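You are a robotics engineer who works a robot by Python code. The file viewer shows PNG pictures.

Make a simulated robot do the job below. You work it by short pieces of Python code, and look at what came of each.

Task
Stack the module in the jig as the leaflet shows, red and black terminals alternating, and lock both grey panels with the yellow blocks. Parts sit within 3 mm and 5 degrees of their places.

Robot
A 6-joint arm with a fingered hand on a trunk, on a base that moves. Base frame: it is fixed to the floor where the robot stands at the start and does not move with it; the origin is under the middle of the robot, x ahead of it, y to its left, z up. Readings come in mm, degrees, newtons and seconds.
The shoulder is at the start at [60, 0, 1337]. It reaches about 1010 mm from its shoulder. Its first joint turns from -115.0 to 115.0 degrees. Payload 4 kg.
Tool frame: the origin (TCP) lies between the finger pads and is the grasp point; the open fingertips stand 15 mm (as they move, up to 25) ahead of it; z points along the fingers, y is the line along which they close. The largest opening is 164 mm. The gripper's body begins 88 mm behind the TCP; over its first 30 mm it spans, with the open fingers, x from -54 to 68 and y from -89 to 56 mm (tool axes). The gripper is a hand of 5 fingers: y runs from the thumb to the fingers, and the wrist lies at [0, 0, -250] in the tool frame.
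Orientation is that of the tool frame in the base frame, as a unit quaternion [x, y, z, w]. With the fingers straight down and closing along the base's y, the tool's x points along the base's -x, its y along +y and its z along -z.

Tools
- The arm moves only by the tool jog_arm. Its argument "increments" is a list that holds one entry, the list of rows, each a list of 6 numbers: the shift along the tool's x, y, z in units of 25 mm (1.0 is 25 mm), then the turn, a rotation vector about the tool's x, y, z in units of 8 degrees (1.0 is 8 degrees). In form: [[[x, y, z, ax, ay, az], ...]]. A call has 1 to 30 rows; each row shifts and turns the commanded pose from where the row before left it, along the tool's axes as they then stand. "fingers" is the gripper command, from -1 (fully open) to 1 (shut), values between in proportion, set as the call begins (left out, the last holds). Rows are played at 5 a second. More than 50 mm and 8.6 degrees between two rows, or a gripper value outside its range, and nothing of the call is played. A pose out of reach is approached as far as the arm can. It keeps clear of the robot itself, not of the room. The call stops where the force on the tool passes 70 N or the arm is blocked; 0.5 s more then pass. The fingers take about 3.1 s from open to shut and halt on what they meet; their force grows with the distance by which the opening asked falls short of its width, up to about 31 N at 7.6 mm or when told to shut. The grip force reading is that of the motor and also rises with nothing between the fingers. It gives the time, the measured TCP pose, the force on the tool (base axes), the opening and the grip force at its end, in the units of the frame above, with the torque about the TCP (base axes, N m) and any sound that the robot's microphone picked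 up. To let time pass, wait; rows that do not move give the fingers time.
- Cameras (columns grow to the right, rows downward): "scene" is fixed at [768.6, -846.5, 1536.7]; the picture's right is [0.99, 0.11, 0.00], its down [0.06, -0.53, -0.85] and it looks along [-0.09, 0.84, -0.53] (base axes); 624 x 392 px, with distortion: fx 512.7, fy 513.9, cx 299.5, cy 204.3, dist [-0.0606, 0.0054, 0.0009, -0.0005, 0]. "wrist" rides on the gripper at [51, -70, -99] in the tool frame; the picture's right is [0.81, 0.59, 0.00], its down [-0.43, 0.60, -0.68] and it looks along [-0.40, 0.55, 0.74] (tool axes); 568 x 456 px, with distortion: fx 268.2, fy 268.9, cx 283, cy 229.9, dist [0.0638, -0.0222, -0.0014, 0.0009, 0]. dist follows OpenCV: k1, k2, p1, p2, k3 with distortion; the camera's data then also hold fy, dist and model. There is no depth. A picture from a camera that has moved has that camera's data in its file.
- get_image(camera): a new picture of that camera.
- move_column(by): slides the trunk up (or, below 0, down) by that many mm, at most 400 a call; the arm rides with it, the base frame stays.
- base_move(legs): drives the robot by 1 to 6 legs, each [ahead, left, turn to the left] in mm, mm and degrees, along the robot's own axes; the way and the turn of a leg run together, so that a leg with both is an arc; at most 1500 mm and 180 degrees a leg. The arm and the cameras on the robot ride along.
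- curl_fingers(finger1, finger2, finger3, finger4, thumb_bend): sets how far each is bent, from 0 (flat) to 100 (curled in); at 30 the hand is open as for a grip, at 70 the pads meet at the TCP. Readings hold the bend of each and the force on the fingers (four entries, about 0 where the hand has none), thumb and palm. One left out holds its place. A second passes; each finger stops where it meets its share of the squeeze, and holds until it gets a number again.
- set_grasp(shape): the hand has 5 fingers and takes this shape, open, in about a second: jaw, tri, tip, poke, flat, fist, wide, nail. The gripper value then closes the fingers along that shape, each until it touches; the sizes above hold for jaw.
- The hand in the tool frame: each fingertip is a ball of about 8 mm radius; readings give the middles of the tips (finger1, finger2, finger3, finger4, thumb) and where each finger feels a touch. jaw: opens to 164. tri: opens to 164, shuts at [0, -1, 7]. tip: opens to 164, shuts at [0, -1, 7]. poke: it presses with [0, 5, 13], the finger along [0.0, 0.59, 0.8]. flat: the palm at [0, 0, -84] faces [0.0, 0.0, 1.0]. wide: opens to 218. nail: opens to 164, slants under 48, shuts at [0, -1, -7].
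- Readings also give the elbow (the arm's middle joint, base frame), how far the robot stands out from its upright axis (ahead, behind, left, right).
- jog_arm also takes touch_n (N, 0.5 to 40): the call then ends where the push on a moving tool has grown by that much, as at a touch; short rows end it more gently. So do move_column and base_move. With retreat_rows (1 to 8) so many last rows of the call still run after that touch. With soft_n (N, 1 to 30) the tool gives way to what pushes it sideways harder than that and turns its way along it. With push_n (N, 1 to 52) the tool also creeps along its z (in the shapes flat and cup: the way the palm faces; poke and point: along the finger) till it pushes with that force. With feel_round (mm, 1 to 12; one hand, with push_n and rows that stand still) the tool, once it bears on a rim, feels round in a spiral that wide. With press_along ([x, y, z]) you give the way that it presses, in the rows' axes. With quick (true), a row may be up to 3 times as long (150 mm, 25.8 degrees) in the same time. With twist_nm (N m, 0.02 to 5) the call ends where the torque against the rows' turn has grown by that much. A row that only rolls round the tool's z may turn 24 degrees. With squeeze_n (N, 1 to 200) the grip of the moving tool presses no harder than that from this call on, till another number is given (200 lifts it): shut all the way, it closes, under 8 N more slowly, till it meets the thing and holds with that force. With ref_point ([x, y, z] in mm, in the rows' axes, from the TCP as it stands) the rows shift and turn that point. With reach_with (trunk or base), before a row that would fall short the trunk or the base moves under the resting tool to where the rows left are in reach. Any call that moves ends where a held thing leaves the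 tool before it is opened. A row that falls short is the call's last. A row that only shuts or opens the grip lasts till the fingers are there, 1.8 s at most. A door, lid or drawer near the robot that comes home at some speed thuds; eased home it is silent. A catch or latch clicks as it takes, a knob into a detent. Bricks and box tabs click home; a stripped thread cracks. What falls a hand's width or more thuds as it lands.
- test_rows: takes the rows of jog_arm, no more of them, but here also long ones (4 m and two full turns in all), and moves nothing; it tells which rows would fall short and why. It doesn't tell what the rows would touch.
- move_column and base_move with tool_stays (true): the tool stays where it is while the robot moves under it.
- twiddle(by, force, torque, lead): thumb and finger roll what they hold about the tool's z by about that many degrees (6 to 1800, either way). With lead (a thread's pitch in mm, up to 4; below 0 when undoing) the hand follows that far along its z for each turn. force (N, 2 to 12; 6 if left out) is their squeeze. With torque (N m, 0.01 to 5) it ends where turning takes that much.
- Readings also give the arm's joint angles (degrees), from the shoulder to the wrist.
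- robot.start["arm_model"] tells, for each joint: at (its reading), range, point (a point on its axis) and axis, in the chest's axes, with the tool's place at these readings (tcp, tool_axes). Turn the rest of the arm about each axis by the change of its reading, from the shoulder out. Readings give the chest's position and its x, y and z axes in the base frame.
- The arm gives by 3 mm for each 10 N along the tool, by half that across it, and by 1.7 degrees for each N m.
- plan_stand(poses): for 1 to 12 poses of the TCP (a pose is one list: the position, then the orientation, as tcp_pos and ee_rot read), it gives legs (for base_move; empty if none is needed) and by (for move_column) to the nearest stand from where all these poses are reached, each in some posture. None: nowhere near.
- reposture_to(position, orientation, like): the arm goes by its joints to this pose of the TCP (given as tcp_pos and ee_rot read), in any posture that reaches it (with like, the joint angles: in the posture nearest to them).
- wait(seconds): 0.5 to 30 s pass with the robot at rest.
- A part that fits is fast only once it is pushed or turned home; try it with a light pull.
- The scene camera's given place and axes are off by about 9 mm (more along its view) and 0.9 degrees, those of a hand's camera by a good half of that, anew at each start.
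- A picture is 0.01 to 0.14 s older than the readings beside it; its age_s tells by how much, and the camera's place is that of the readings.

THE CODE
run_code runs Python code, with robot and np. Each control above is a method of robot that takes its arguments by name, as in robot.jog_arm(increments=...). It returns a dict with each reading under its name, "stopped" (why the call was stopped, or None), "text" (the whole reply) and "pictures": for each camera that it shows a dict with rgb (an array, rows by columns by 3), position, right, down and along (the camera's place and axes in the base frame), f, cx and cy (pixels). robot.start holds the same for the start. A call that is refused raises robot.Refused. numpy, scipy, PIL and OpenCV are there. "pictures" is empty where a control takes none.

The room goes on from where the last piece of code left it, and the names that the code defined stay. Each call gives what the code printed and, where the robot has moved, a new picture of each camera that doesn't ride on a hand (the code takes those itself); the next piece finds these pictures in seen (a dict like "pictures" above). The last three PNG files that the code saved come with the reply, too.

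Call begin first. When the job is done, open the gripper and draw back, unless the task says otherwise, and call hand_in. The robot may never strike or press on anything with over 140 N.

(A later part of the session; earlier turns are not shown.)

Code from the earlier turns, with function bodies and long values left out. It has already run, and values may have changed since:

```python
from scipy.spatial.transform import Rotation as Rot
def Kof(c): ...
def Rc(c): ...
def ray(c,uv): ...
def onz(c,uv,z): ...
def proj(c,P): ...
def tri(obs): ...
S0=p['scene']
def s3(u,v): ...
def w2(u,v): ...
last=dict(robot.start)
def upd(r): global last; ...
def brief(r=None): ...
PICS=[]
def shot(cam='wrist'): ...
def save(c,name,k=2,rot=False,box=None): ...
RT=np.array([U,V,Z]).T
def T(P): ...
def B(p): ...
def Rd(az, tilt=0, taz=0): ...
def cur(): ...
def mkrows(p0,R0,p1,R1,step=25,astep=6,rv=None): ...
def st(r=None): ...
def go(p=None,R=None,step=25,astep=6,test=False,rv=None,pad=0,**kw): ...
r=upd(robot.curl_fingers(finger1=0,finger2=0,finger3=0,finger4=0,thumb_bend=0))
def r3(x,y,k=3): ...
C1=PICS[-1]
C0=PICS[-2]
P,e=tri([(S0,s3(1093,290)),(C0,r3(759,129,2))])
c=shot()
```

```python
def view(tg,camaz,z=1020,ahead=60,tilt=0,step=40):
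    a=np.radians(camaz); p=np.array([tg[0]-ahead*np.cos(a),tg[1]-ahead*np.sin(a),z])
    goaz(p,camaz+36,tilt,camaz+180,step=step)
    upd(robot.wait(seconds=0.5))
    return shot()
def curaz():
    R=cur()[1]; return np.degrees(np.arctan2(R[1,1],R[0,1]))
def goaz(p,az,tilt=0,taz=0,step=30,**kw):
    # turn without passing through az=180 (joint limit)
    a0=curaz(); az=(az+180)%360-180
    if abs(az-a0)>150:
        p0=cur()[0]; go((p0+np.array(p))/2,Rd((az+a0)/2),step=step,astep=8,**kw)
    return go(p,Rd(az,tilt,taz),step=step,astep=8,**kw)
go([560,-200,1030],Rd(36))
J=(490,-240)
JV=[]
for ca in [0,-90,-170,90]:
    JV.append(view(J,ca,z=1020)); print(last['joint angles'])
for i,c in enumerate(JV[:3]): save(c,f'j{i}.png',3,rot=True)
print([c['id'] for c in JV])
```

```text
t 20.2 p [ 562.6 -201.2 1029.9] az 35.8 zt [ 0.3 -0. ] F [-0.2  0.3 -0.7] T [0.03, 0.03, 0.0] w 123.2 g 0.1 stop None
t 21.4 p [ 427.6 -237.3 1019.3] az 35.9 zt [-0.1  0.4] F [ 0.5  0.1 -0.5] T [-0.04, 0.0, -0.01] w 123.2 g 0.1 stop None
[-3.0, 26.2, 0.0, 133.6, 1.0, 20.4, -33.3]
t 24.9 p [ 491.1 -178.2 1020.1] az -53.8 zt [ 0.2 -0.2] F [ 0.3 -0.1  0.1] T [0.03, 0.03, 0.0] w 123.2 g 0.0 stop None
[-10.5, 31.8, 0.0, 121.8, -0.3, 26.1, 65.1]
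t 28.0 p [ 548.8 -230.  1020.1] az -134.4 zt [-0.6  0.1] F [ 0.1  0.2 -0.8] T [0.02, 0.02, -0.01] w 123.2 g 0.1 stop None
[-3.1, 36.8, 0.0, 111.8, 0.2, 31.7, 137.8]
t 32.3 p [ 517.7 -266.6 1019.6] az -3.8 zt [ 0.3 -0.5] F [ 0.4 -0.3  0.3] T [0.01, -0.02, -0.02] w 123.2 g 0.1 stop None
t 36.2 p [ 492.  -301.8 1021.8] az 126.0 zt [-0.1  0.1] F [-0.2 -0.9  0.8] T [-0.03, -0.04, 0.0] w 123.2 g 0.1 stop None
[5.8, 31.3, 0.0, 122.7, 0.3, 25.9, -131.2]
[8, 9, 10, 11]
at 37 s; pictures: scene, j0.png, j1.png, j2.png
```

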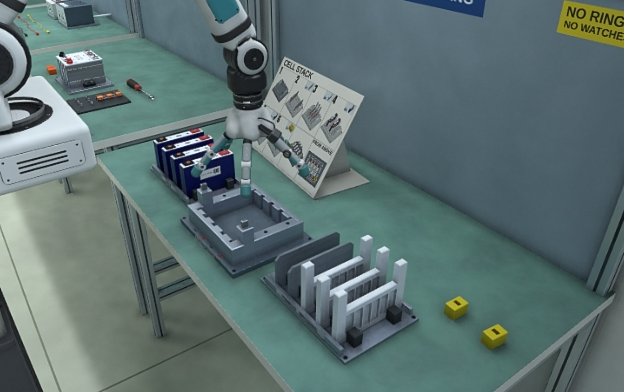

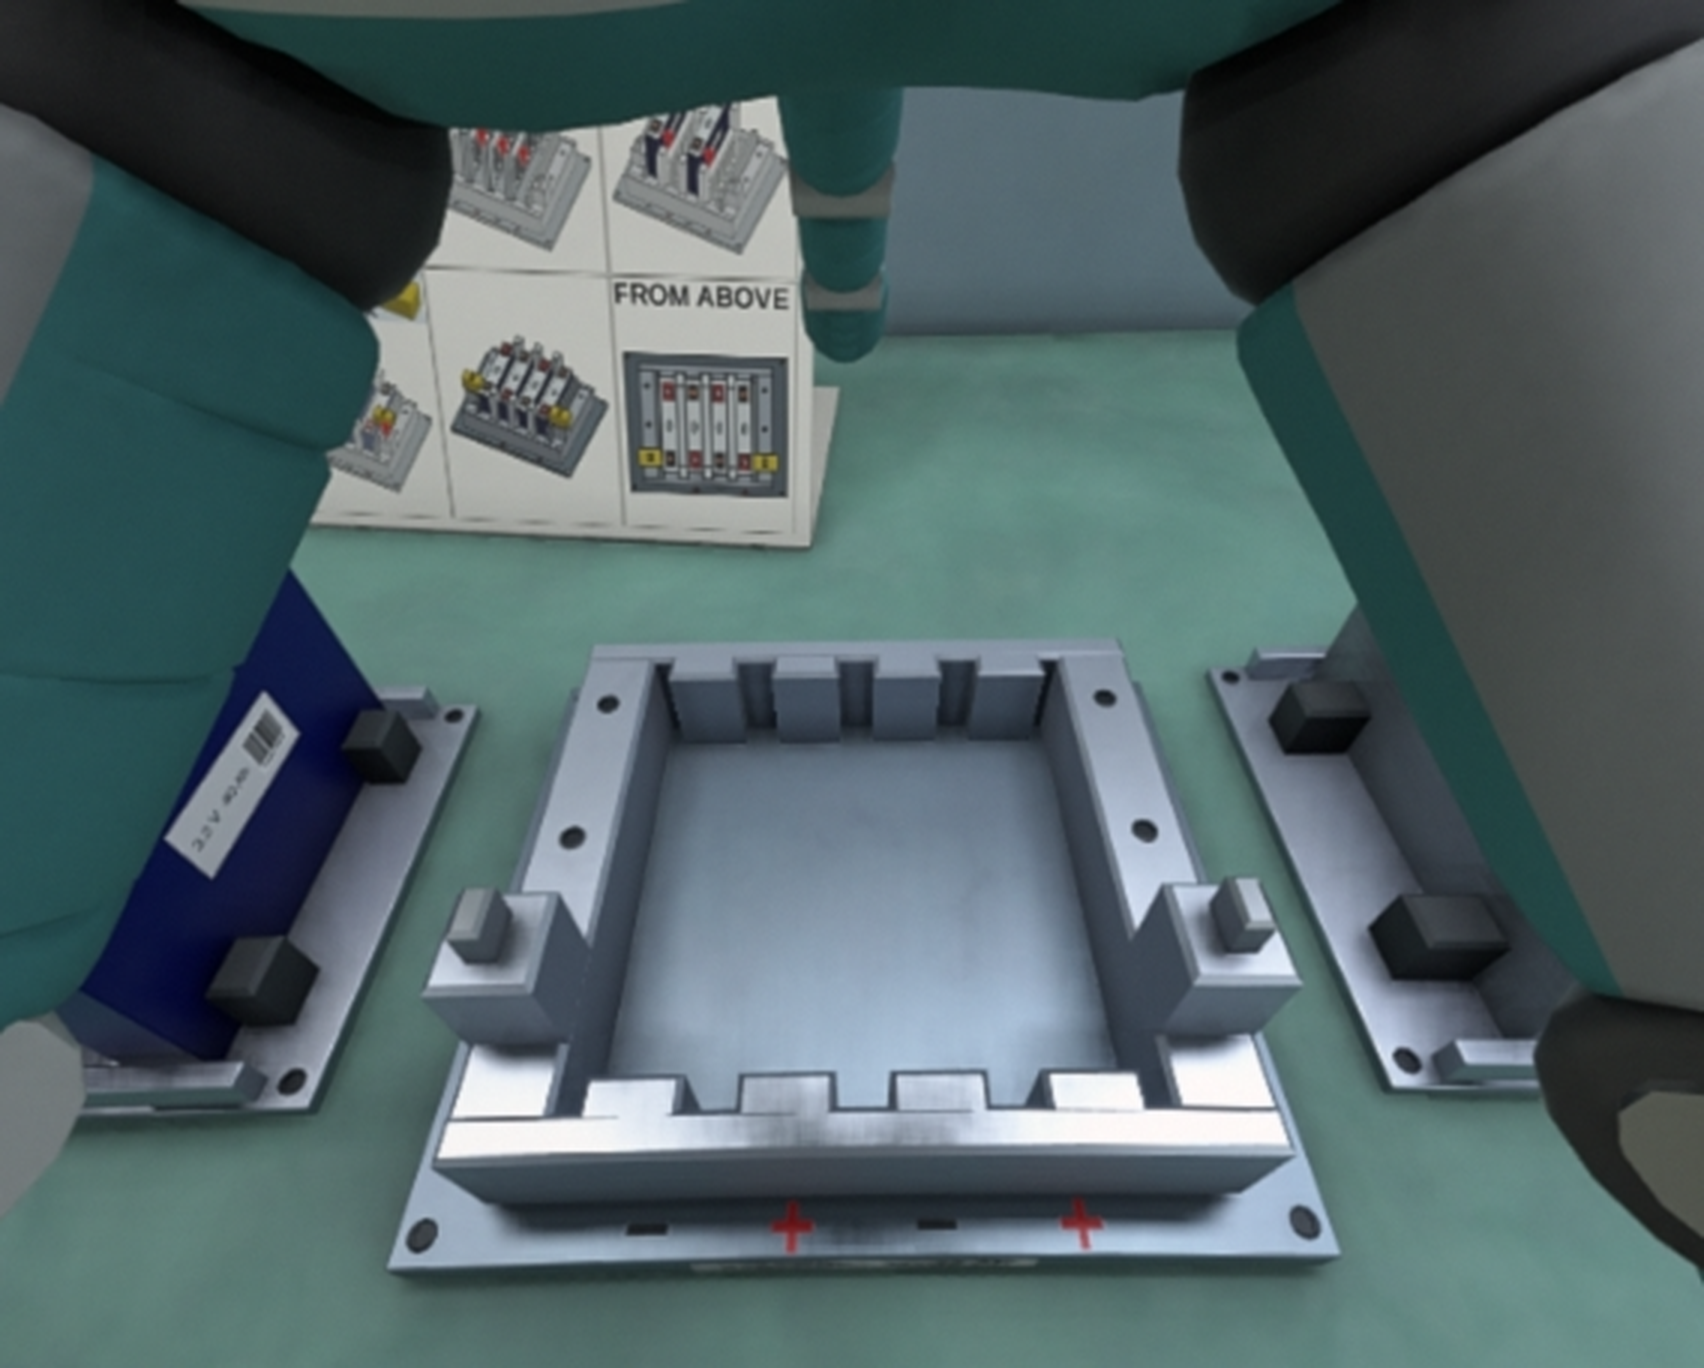

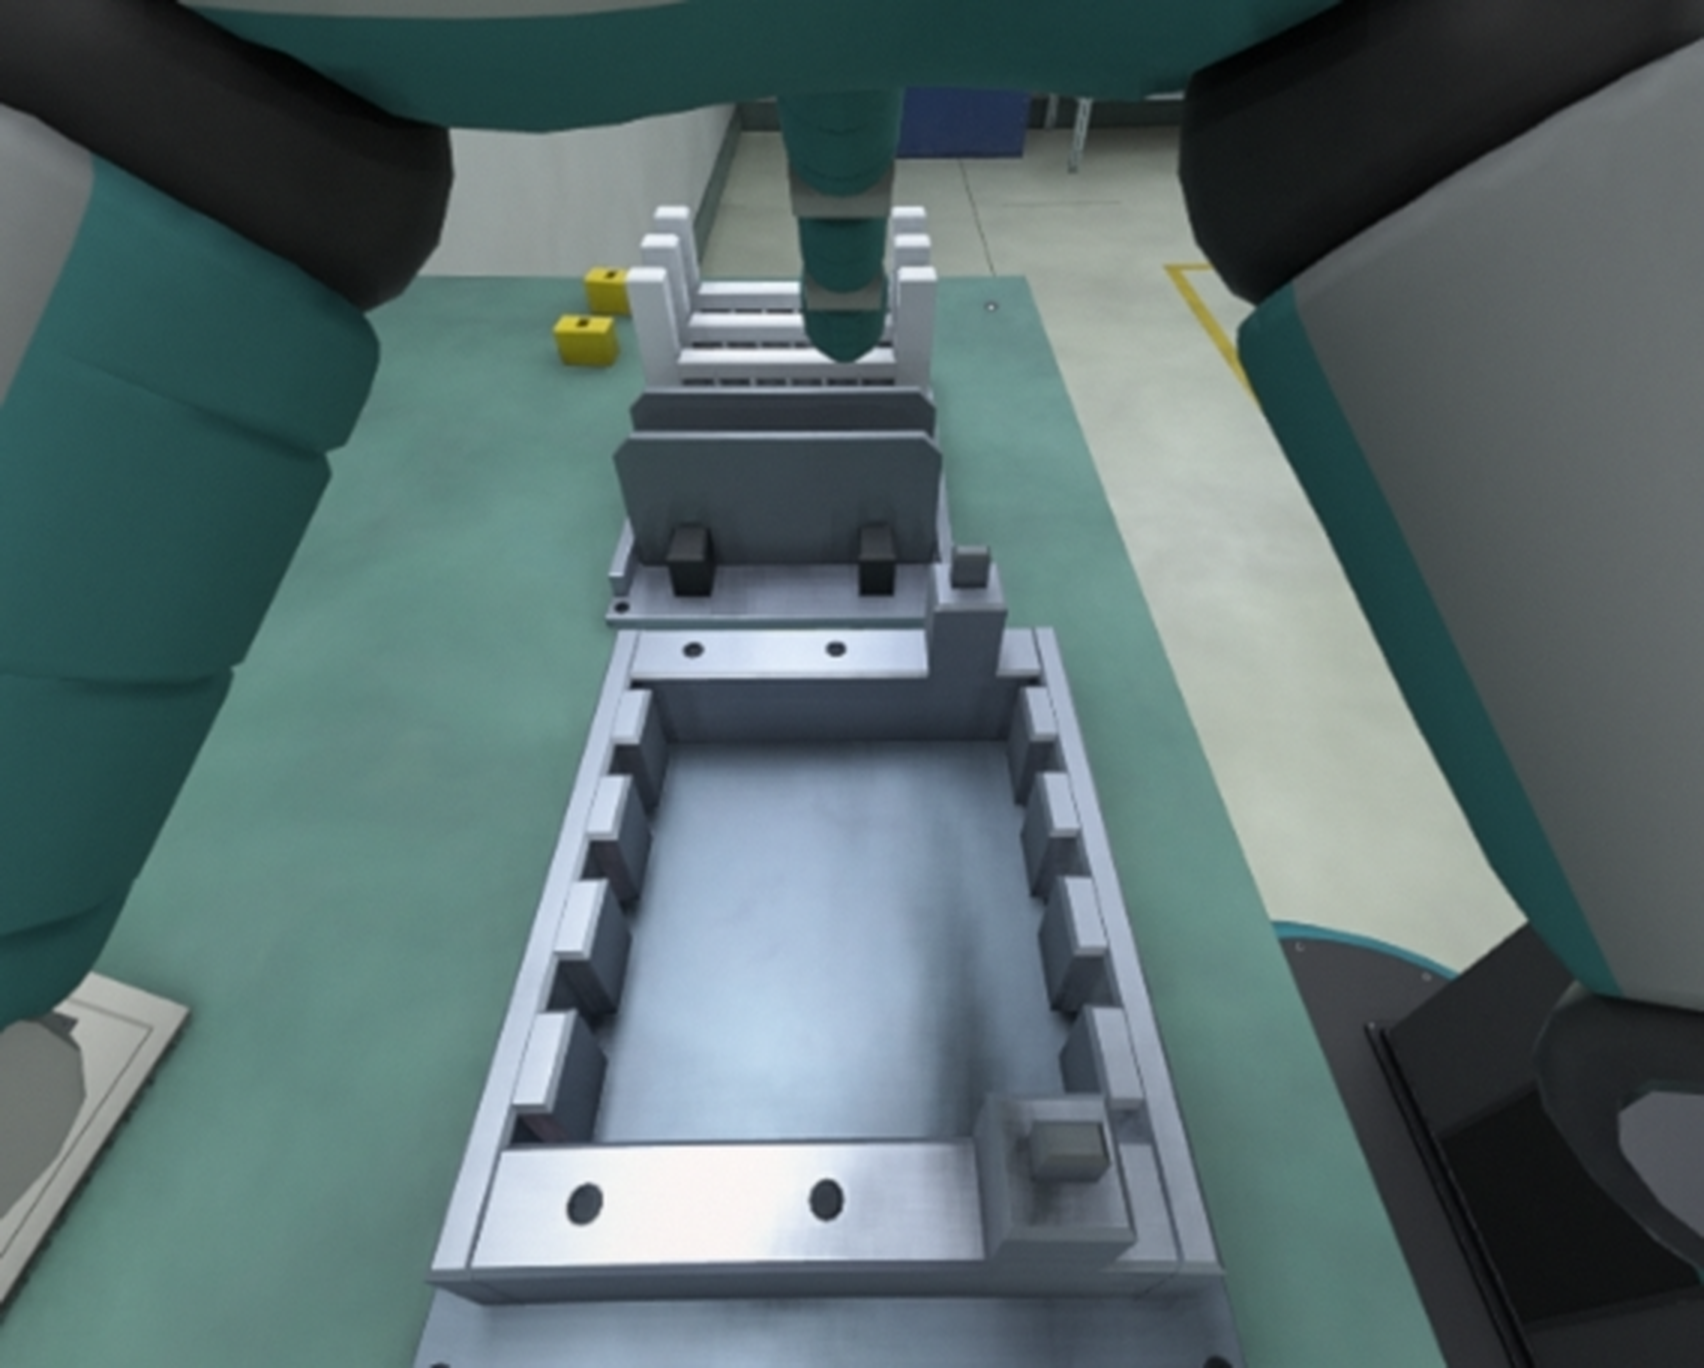

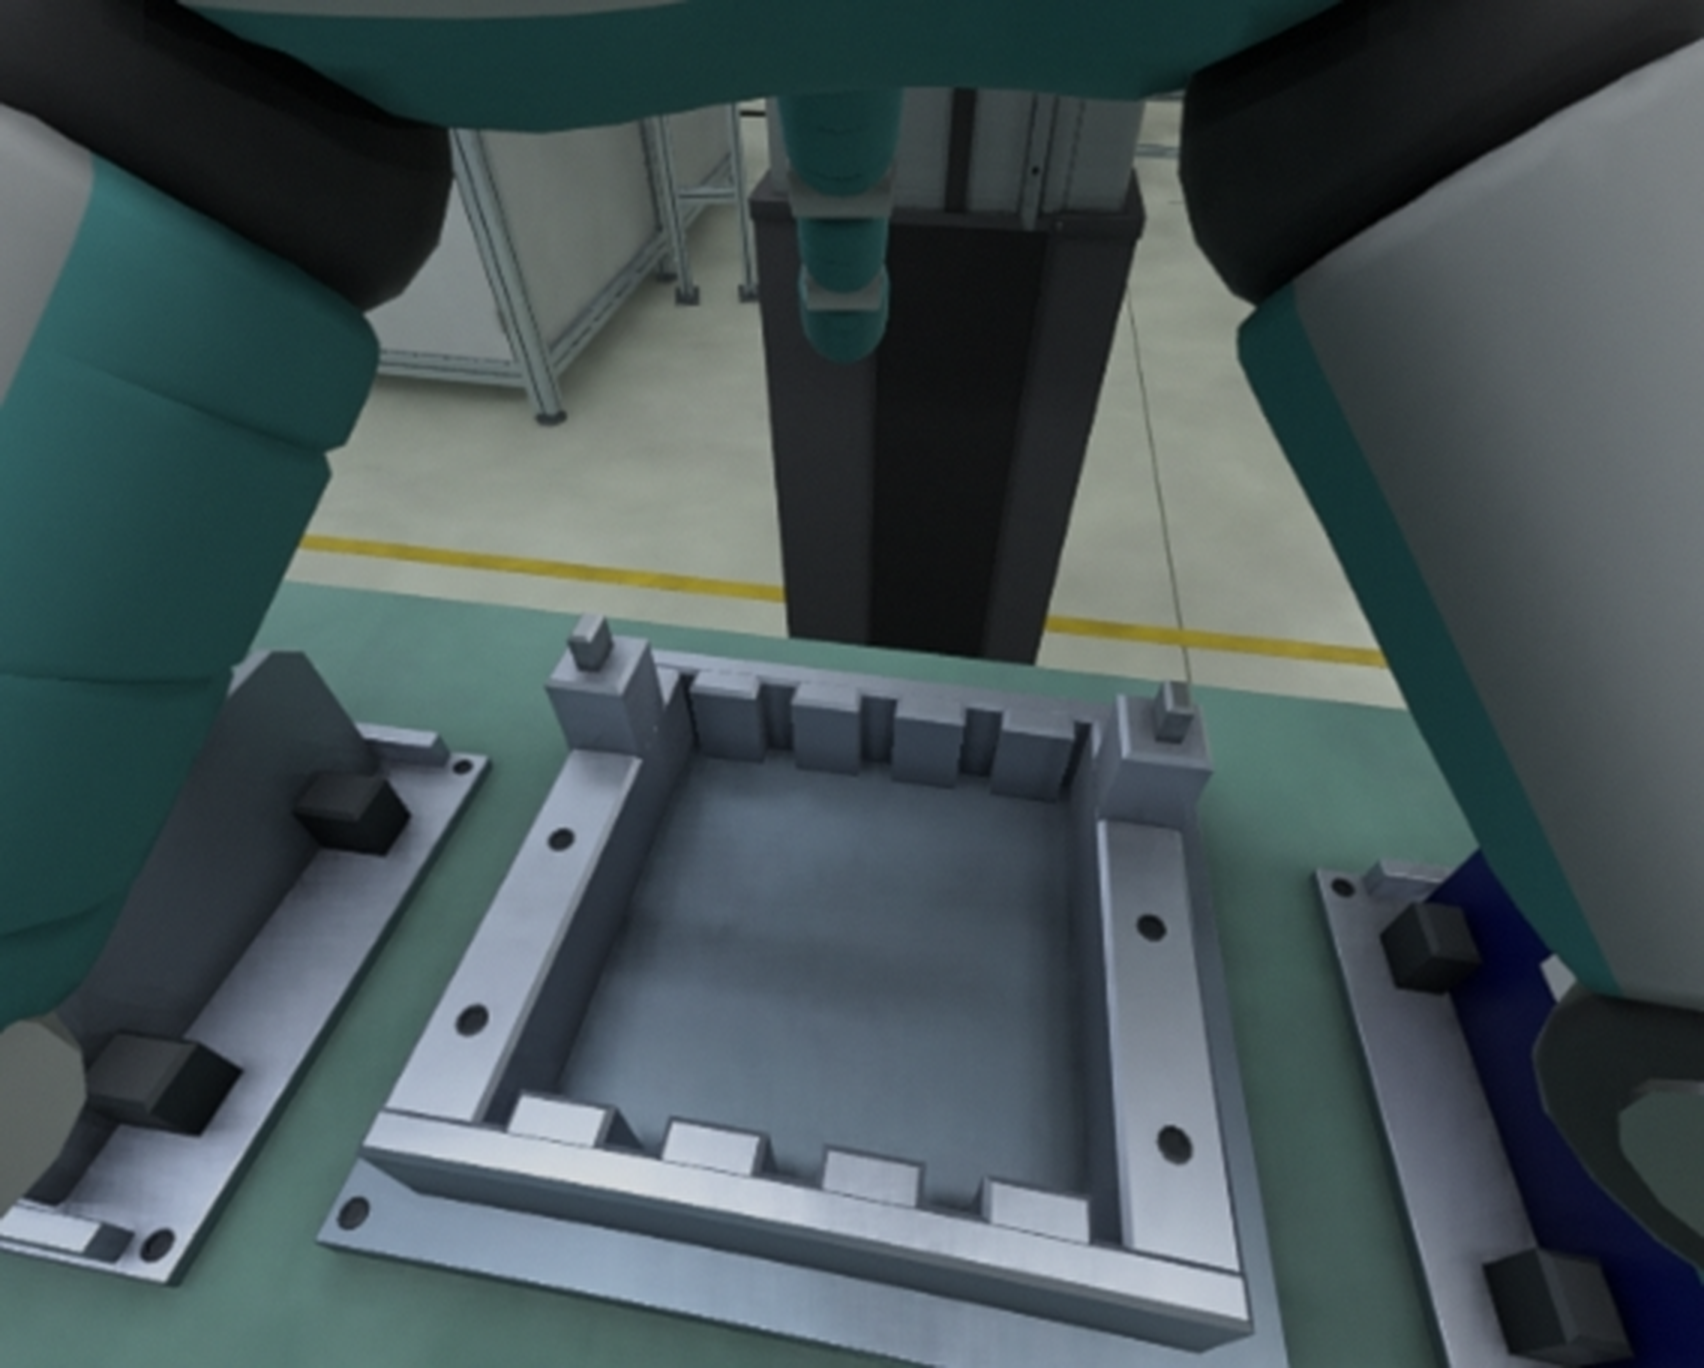

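```python
save(JV[3],'j3.png',3,rot=True)
RK=(490,-540)
RV=[]
go([490,-330,1060],Rd(126))
for ca in [90,0,-90,-170]:
    RV.append(view(RK if ca!=90 else (490,-520),ca,z=1060,ahead=70 )); print(last['joint angles'])
for i,c in enumerate(RV[:2]): save(c,f'r{i}.png',3,rot=True)
print([c['id'] for c in RV])
```

```text
t 37.5 p [ 489.8 -329.3 1059.2] az 125.8 zt [0.  0.2] F [ 0.6 -0.   0.7] T [-0.01, -0.03, -0.04] w 123.2 g 0.1 stop None
t 39.9 p [ 490.3 -586.4 1057.3] az 126.2 zt [0.1 0.2] F [-0.6  0.   0.3] T [0.03, 0.0, -0.03] w 123.2 g 0.1 stop None
[37.9, 37.3, 0.0, 102.6, 0.2, 40.1, -163.7]
t 43.2 p [ 420.6 -542.3 1061. ] az 35.9 zt [-0.3  0. ] F [-0.6 -1.2  0. ] T [-0.03, -0.01, 0.02] w 123.2 g 0.2 stop None
[38.6, 28.2, 0.0, 118.9, -0.3, 33.2, -73.7]
t 47.0 p [ 490.5 -470.1 1059.6] az -54.1 zt [-0.1 -0.1] F [ 0.   0.8 -0.3] T [0.01, -0.02, -0.01] w 123.2 g 0.0 stop None
[26.5, 30.4, 0.0, 115.2, -0.3, 34.4, 28.5]
t 50.1 p [ 557.8 -529.1 1060.7] az -134.1 zt [-0.1 -0.2] F [ 0.2 -0.3  0. ] T [-0.02, 0.03, 0.0] w 123.2 g 0.1 stop None
[28.7, 40.2, 0.0, 97.2, -0.4, 42.5, 106.0]
[12, 13, 14, 15]
at 51 s; pictures: scene, j3.png, r0.png, r1.png
```

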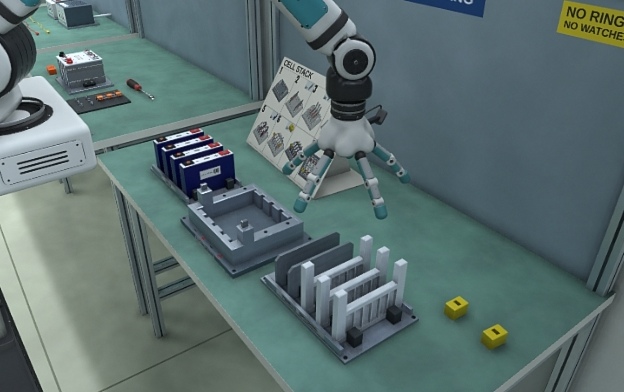

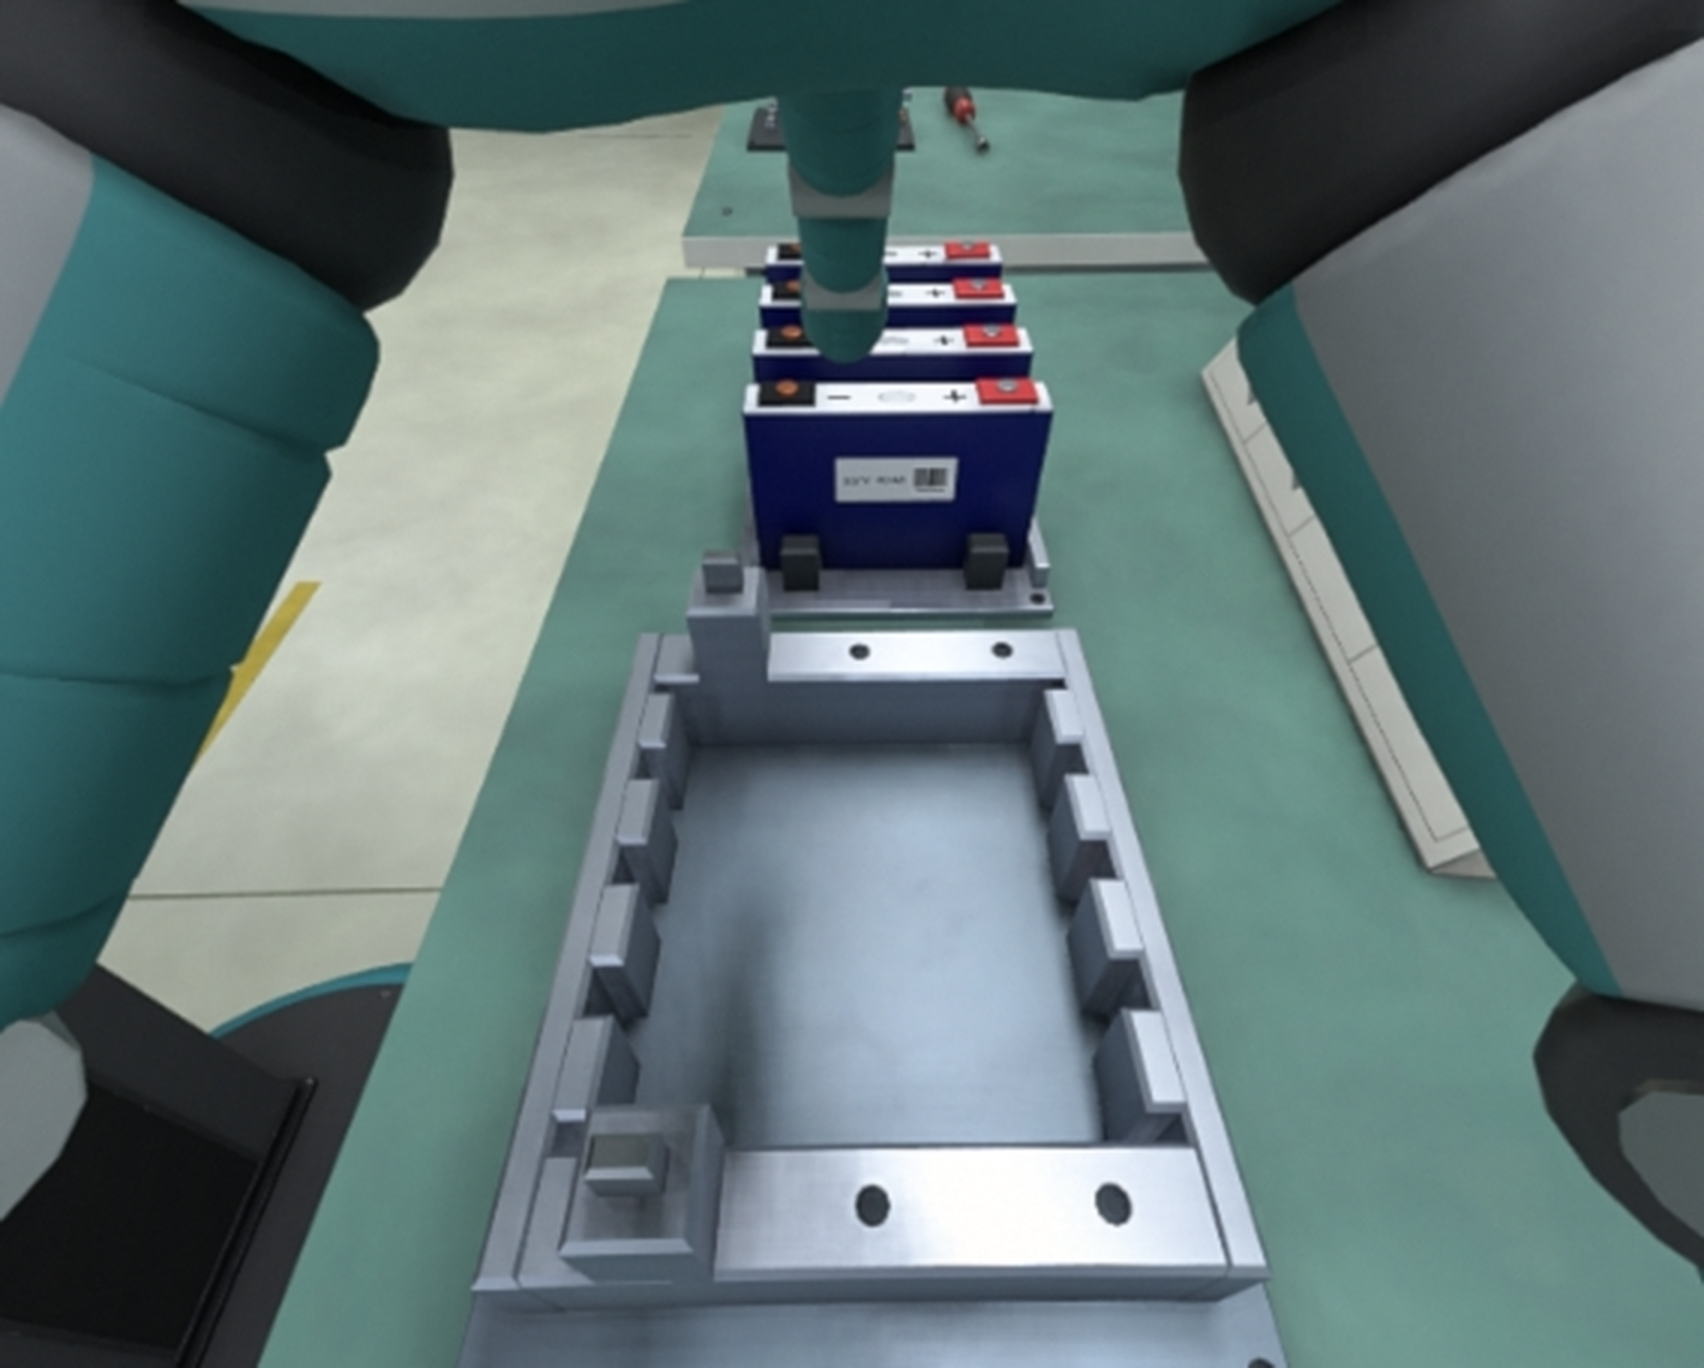

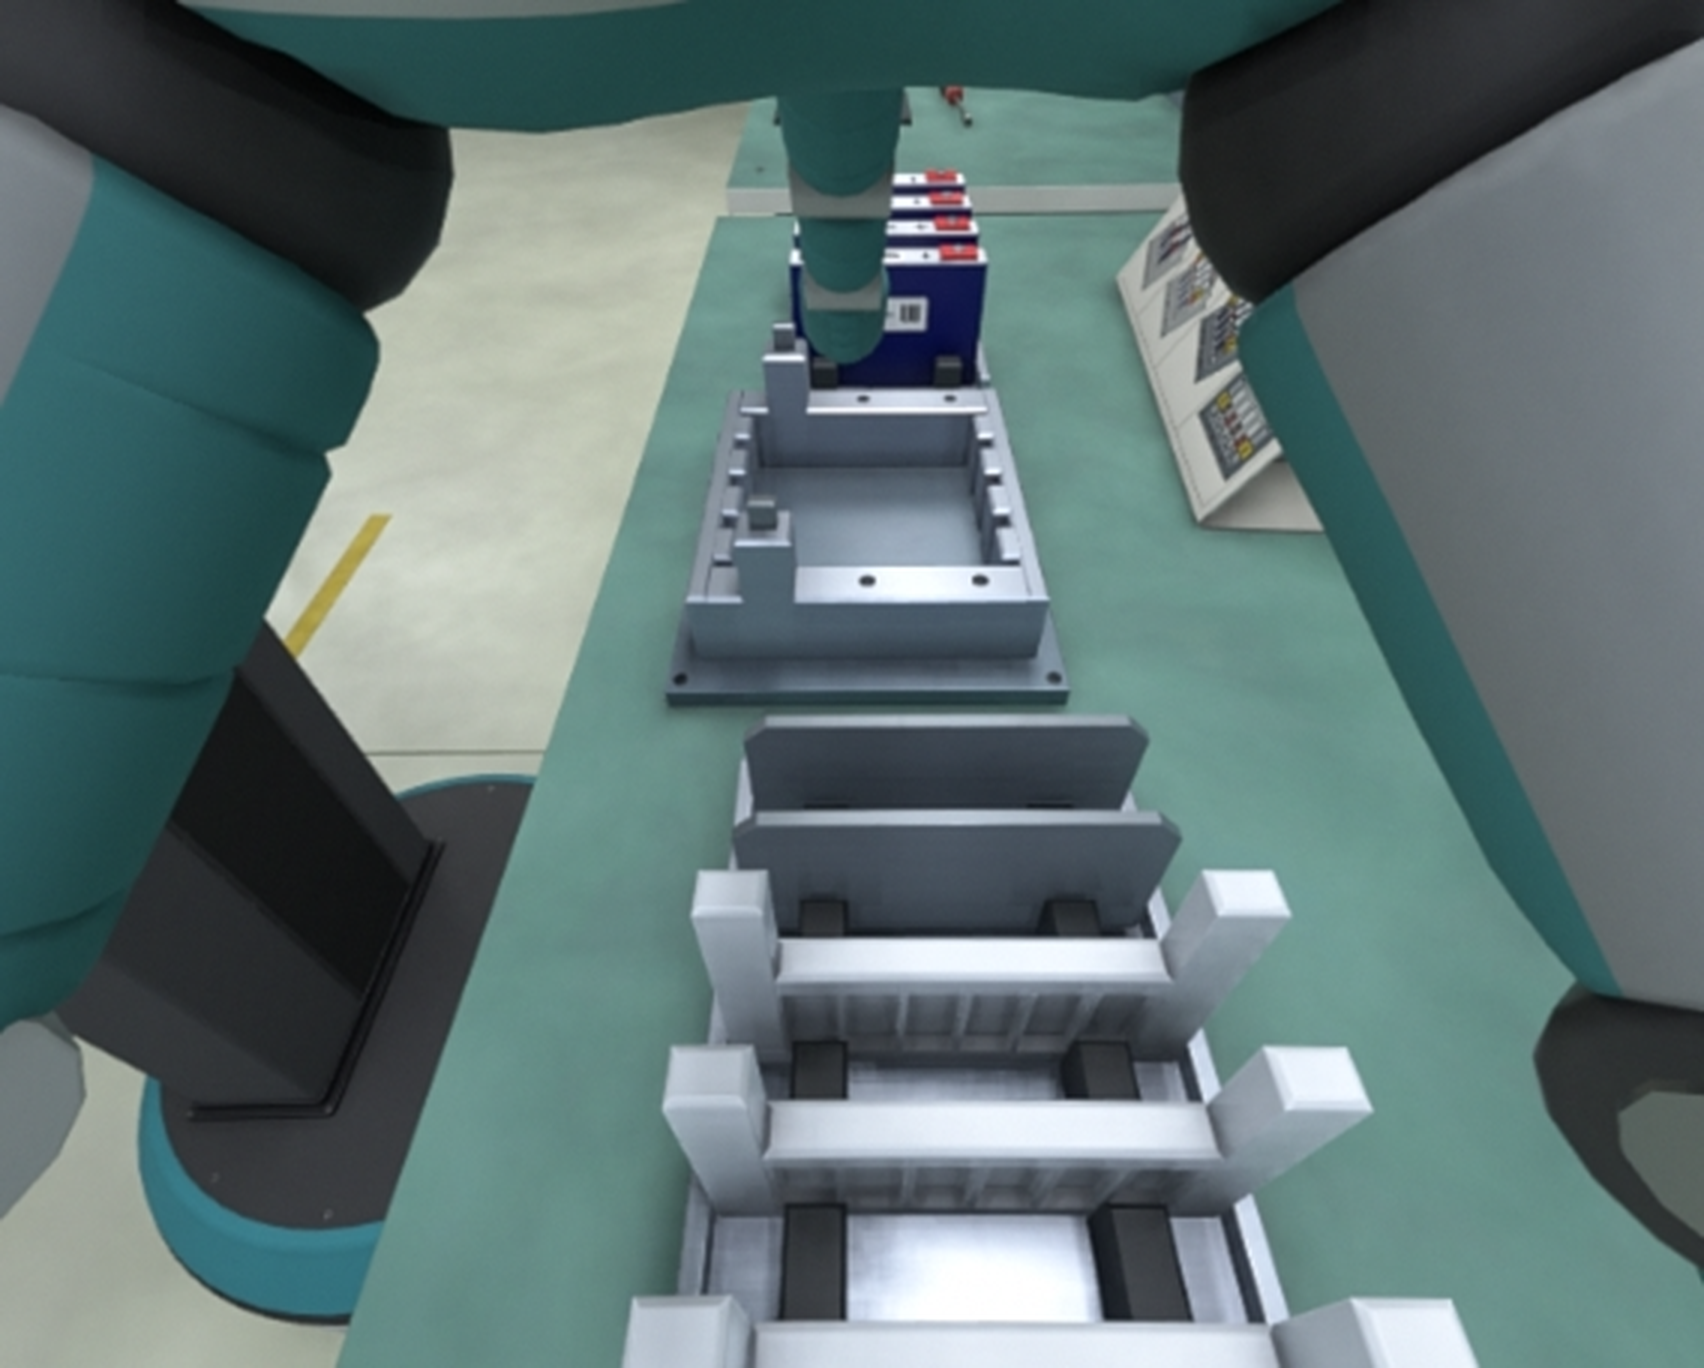

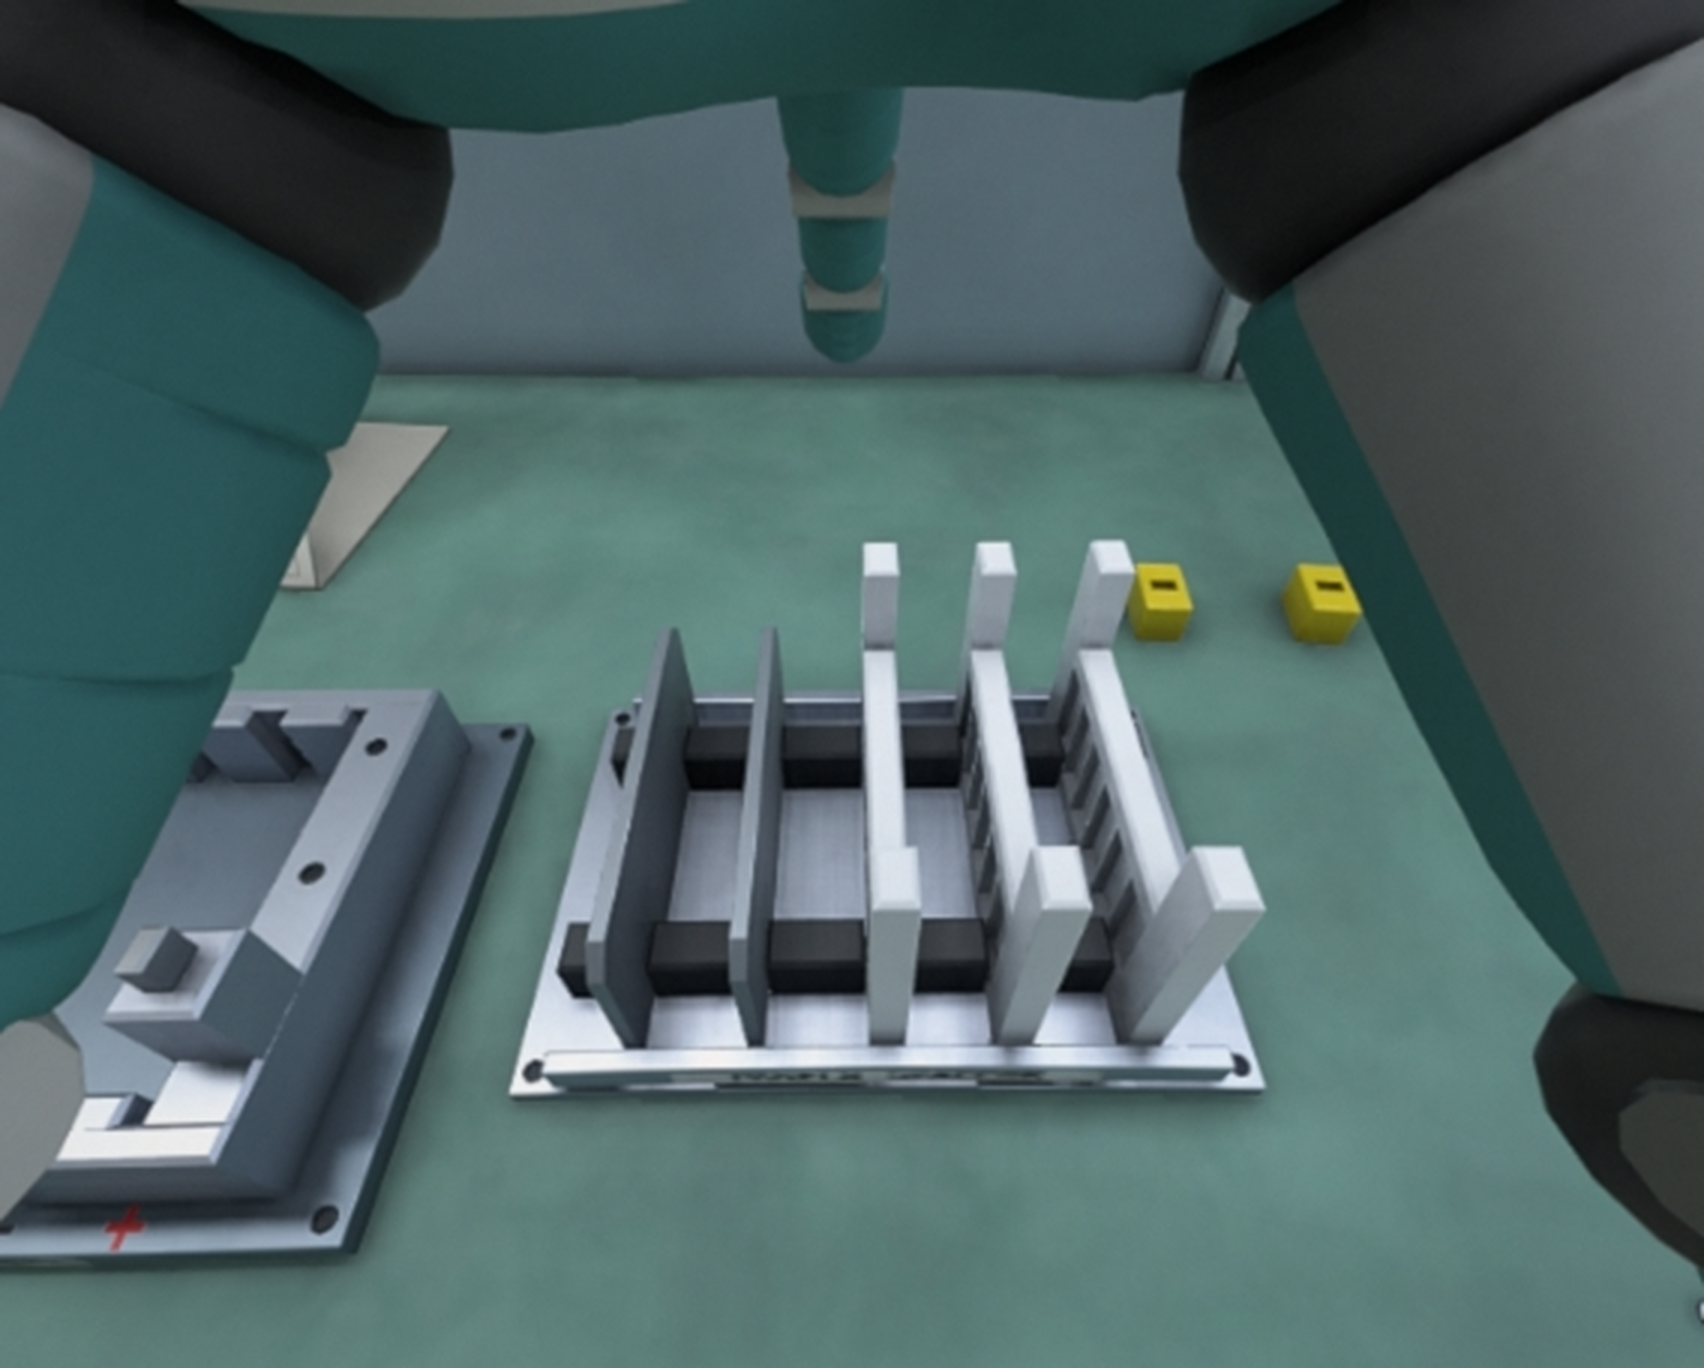

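```python
for i,c in enumerate(RV[2:]): save(c,f'r{i+2}.png',3,rot=True)
```

```text
at 51 s; pictures: r2.png, r3.png
```

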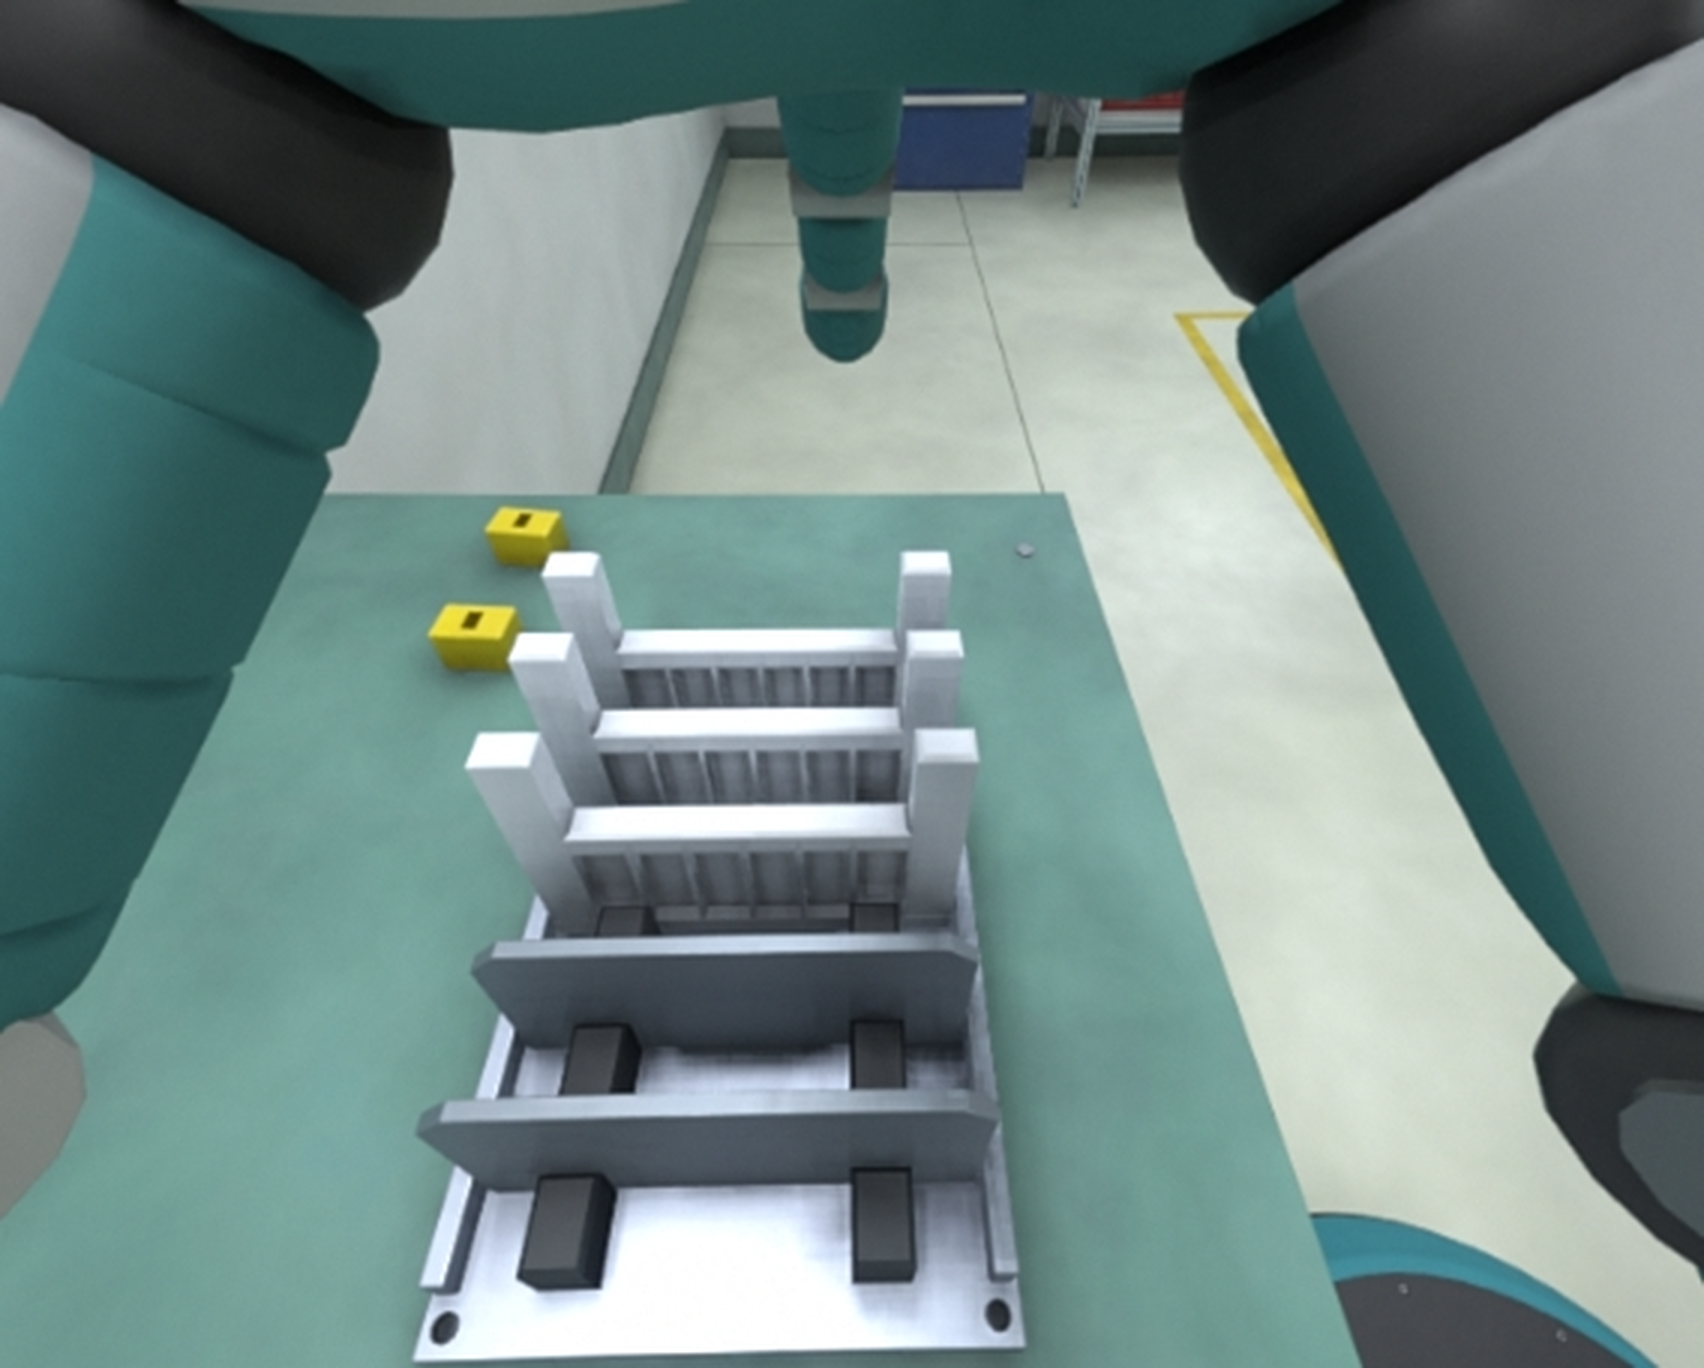

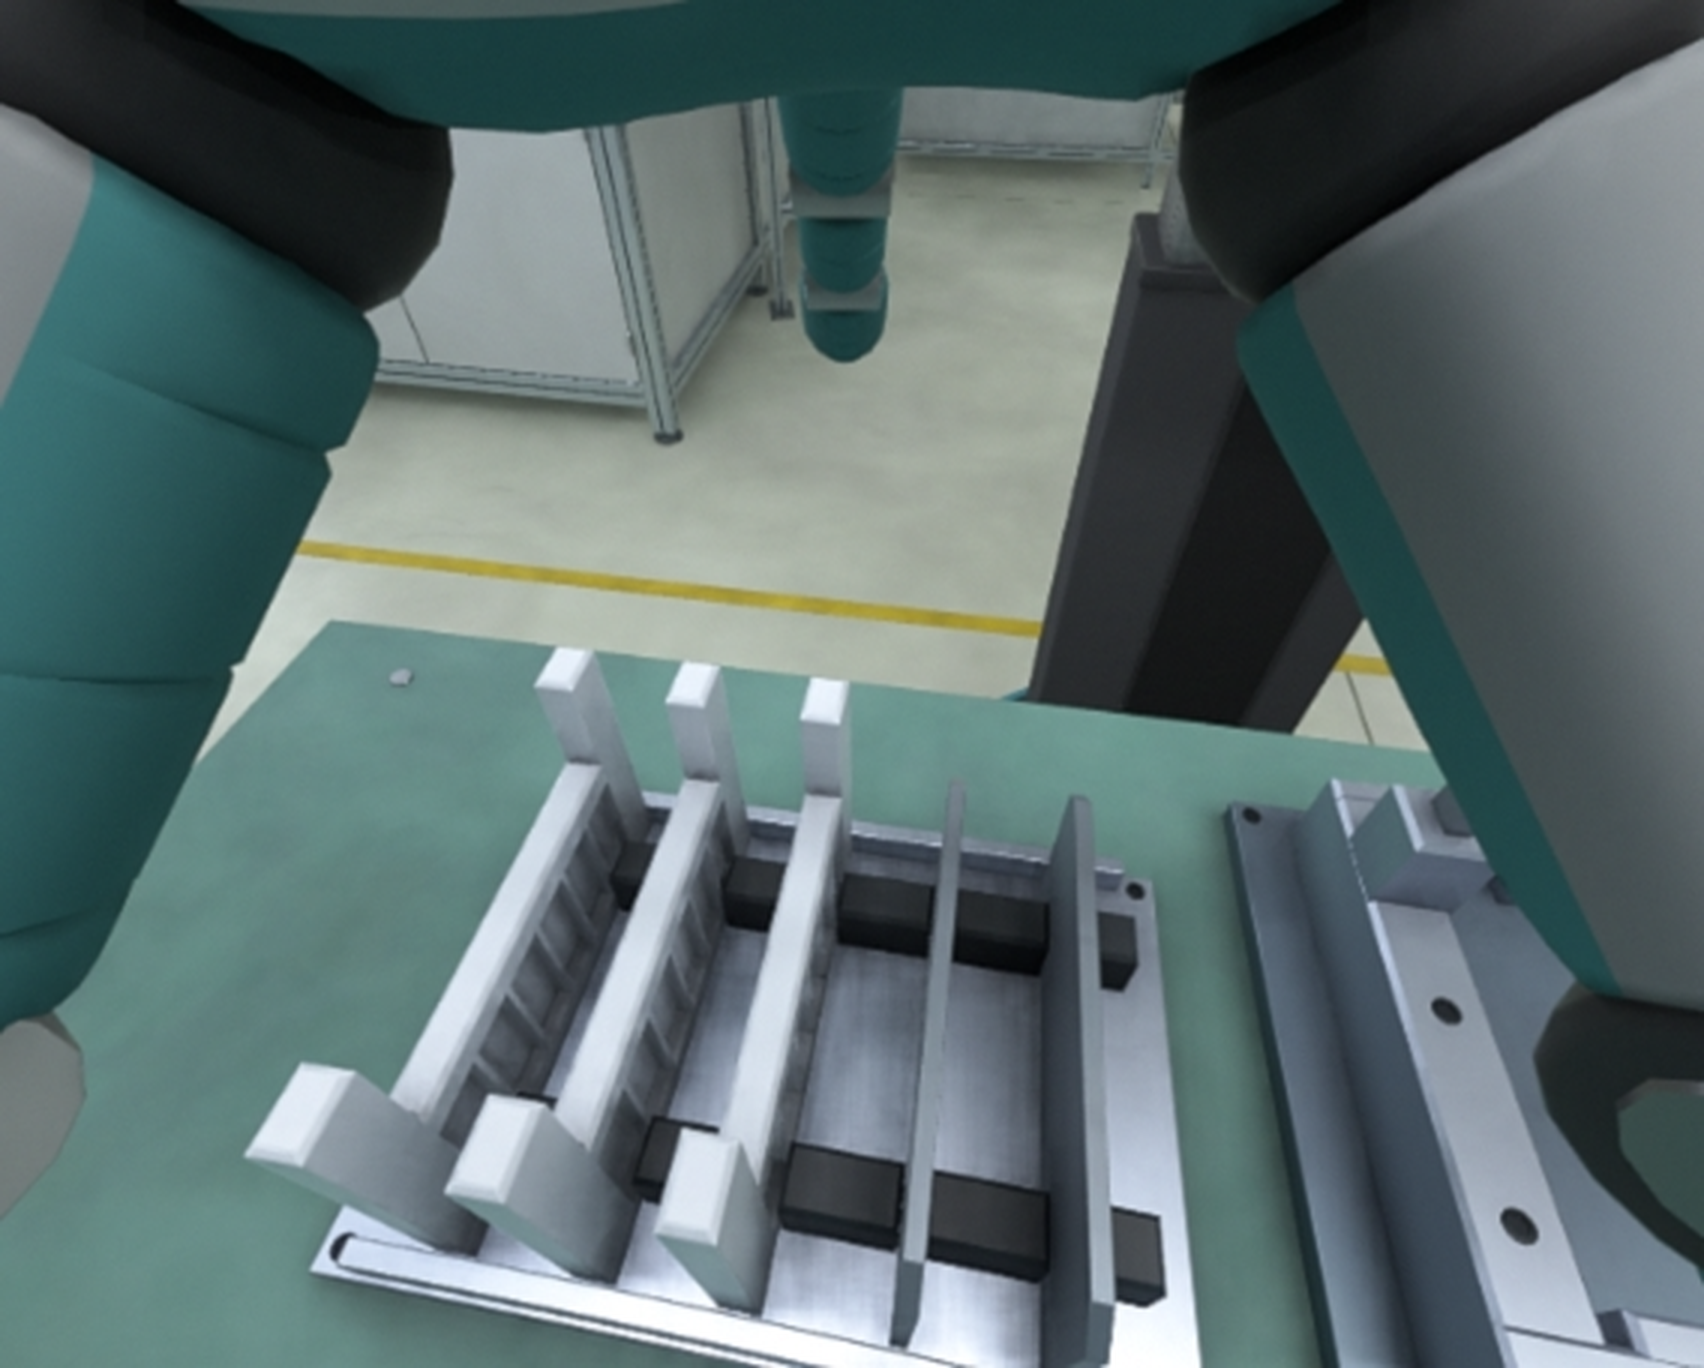

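```python
go([520,-250,1060],Rd(-100),step=40)
CV=[]
for ca,tg in [(-170,(500,60)),(-90,(500,60)),(0,(500,60)),(90,(500,40))]:
    CV.append(view(tg,ca,z=1050,ahead=50)); print(last['joint angles'])
for i in [0,2,3]: save(CV[i],f'c{i}.png',3,rot=True)
print([c['id'] for c in CV])
```

```text
t 52.7 p [ 521.5 -250.8 1058.2] az -100.3 zt [0.3 0. ] F [0.8 0.3 0.2] T [-0.03, -0.02, -0.03] w 123.2 g 0.0 stop None
t 55.1 p [ 547.6   68.8 1053. ] az -133.7 zt [ 0.  -0.2] F [-0.5 -0.3 -0.3] T [0.0, -0.03, 0.0] w 123.2 g 0.0 stop None
[-33.7, 44.0, 0.0, 91.1, 0.0, 44.8, 168.0]
t 58.1 p [ 500.6  113.1 1048.9] az -54.4 zt [-0.1 -0.1] F [0.4 0.2 0. ] T [-0.01, 0.01, 0.01] w 123.2 g 0.1 stop None
[-39.8, 43.1, 0.0, 93.6, 0.1, 43.3, 94.8]
t 61.3 p [ 448.6   58.4 1050.2] az 36.1 zt [0.3 0.3] F [ 0.  -0.4  0.2] T [0.02, 0.01, 0.03] w 123.2 g 0.0 stop None
[-39.1, 34.2, 0.0, 110.0, 0.1, 35.4, 3.7]
t 64.6 p [ 499.5  -10.1 1050.7] az 126.4 zt [-0.2 -0.1] F [ 1.4 -0.4 -0.6] T [0.01, 0.01, -0.01] w 123.2 g 0.0 stop None
[-29.4, 34.8, 0.0, 109.0, 0.0, 36.4, -96.3]
[16, 17, 18, 19]
at 65 s; pictures: scene, c0.png, c2.png, c3.png
```

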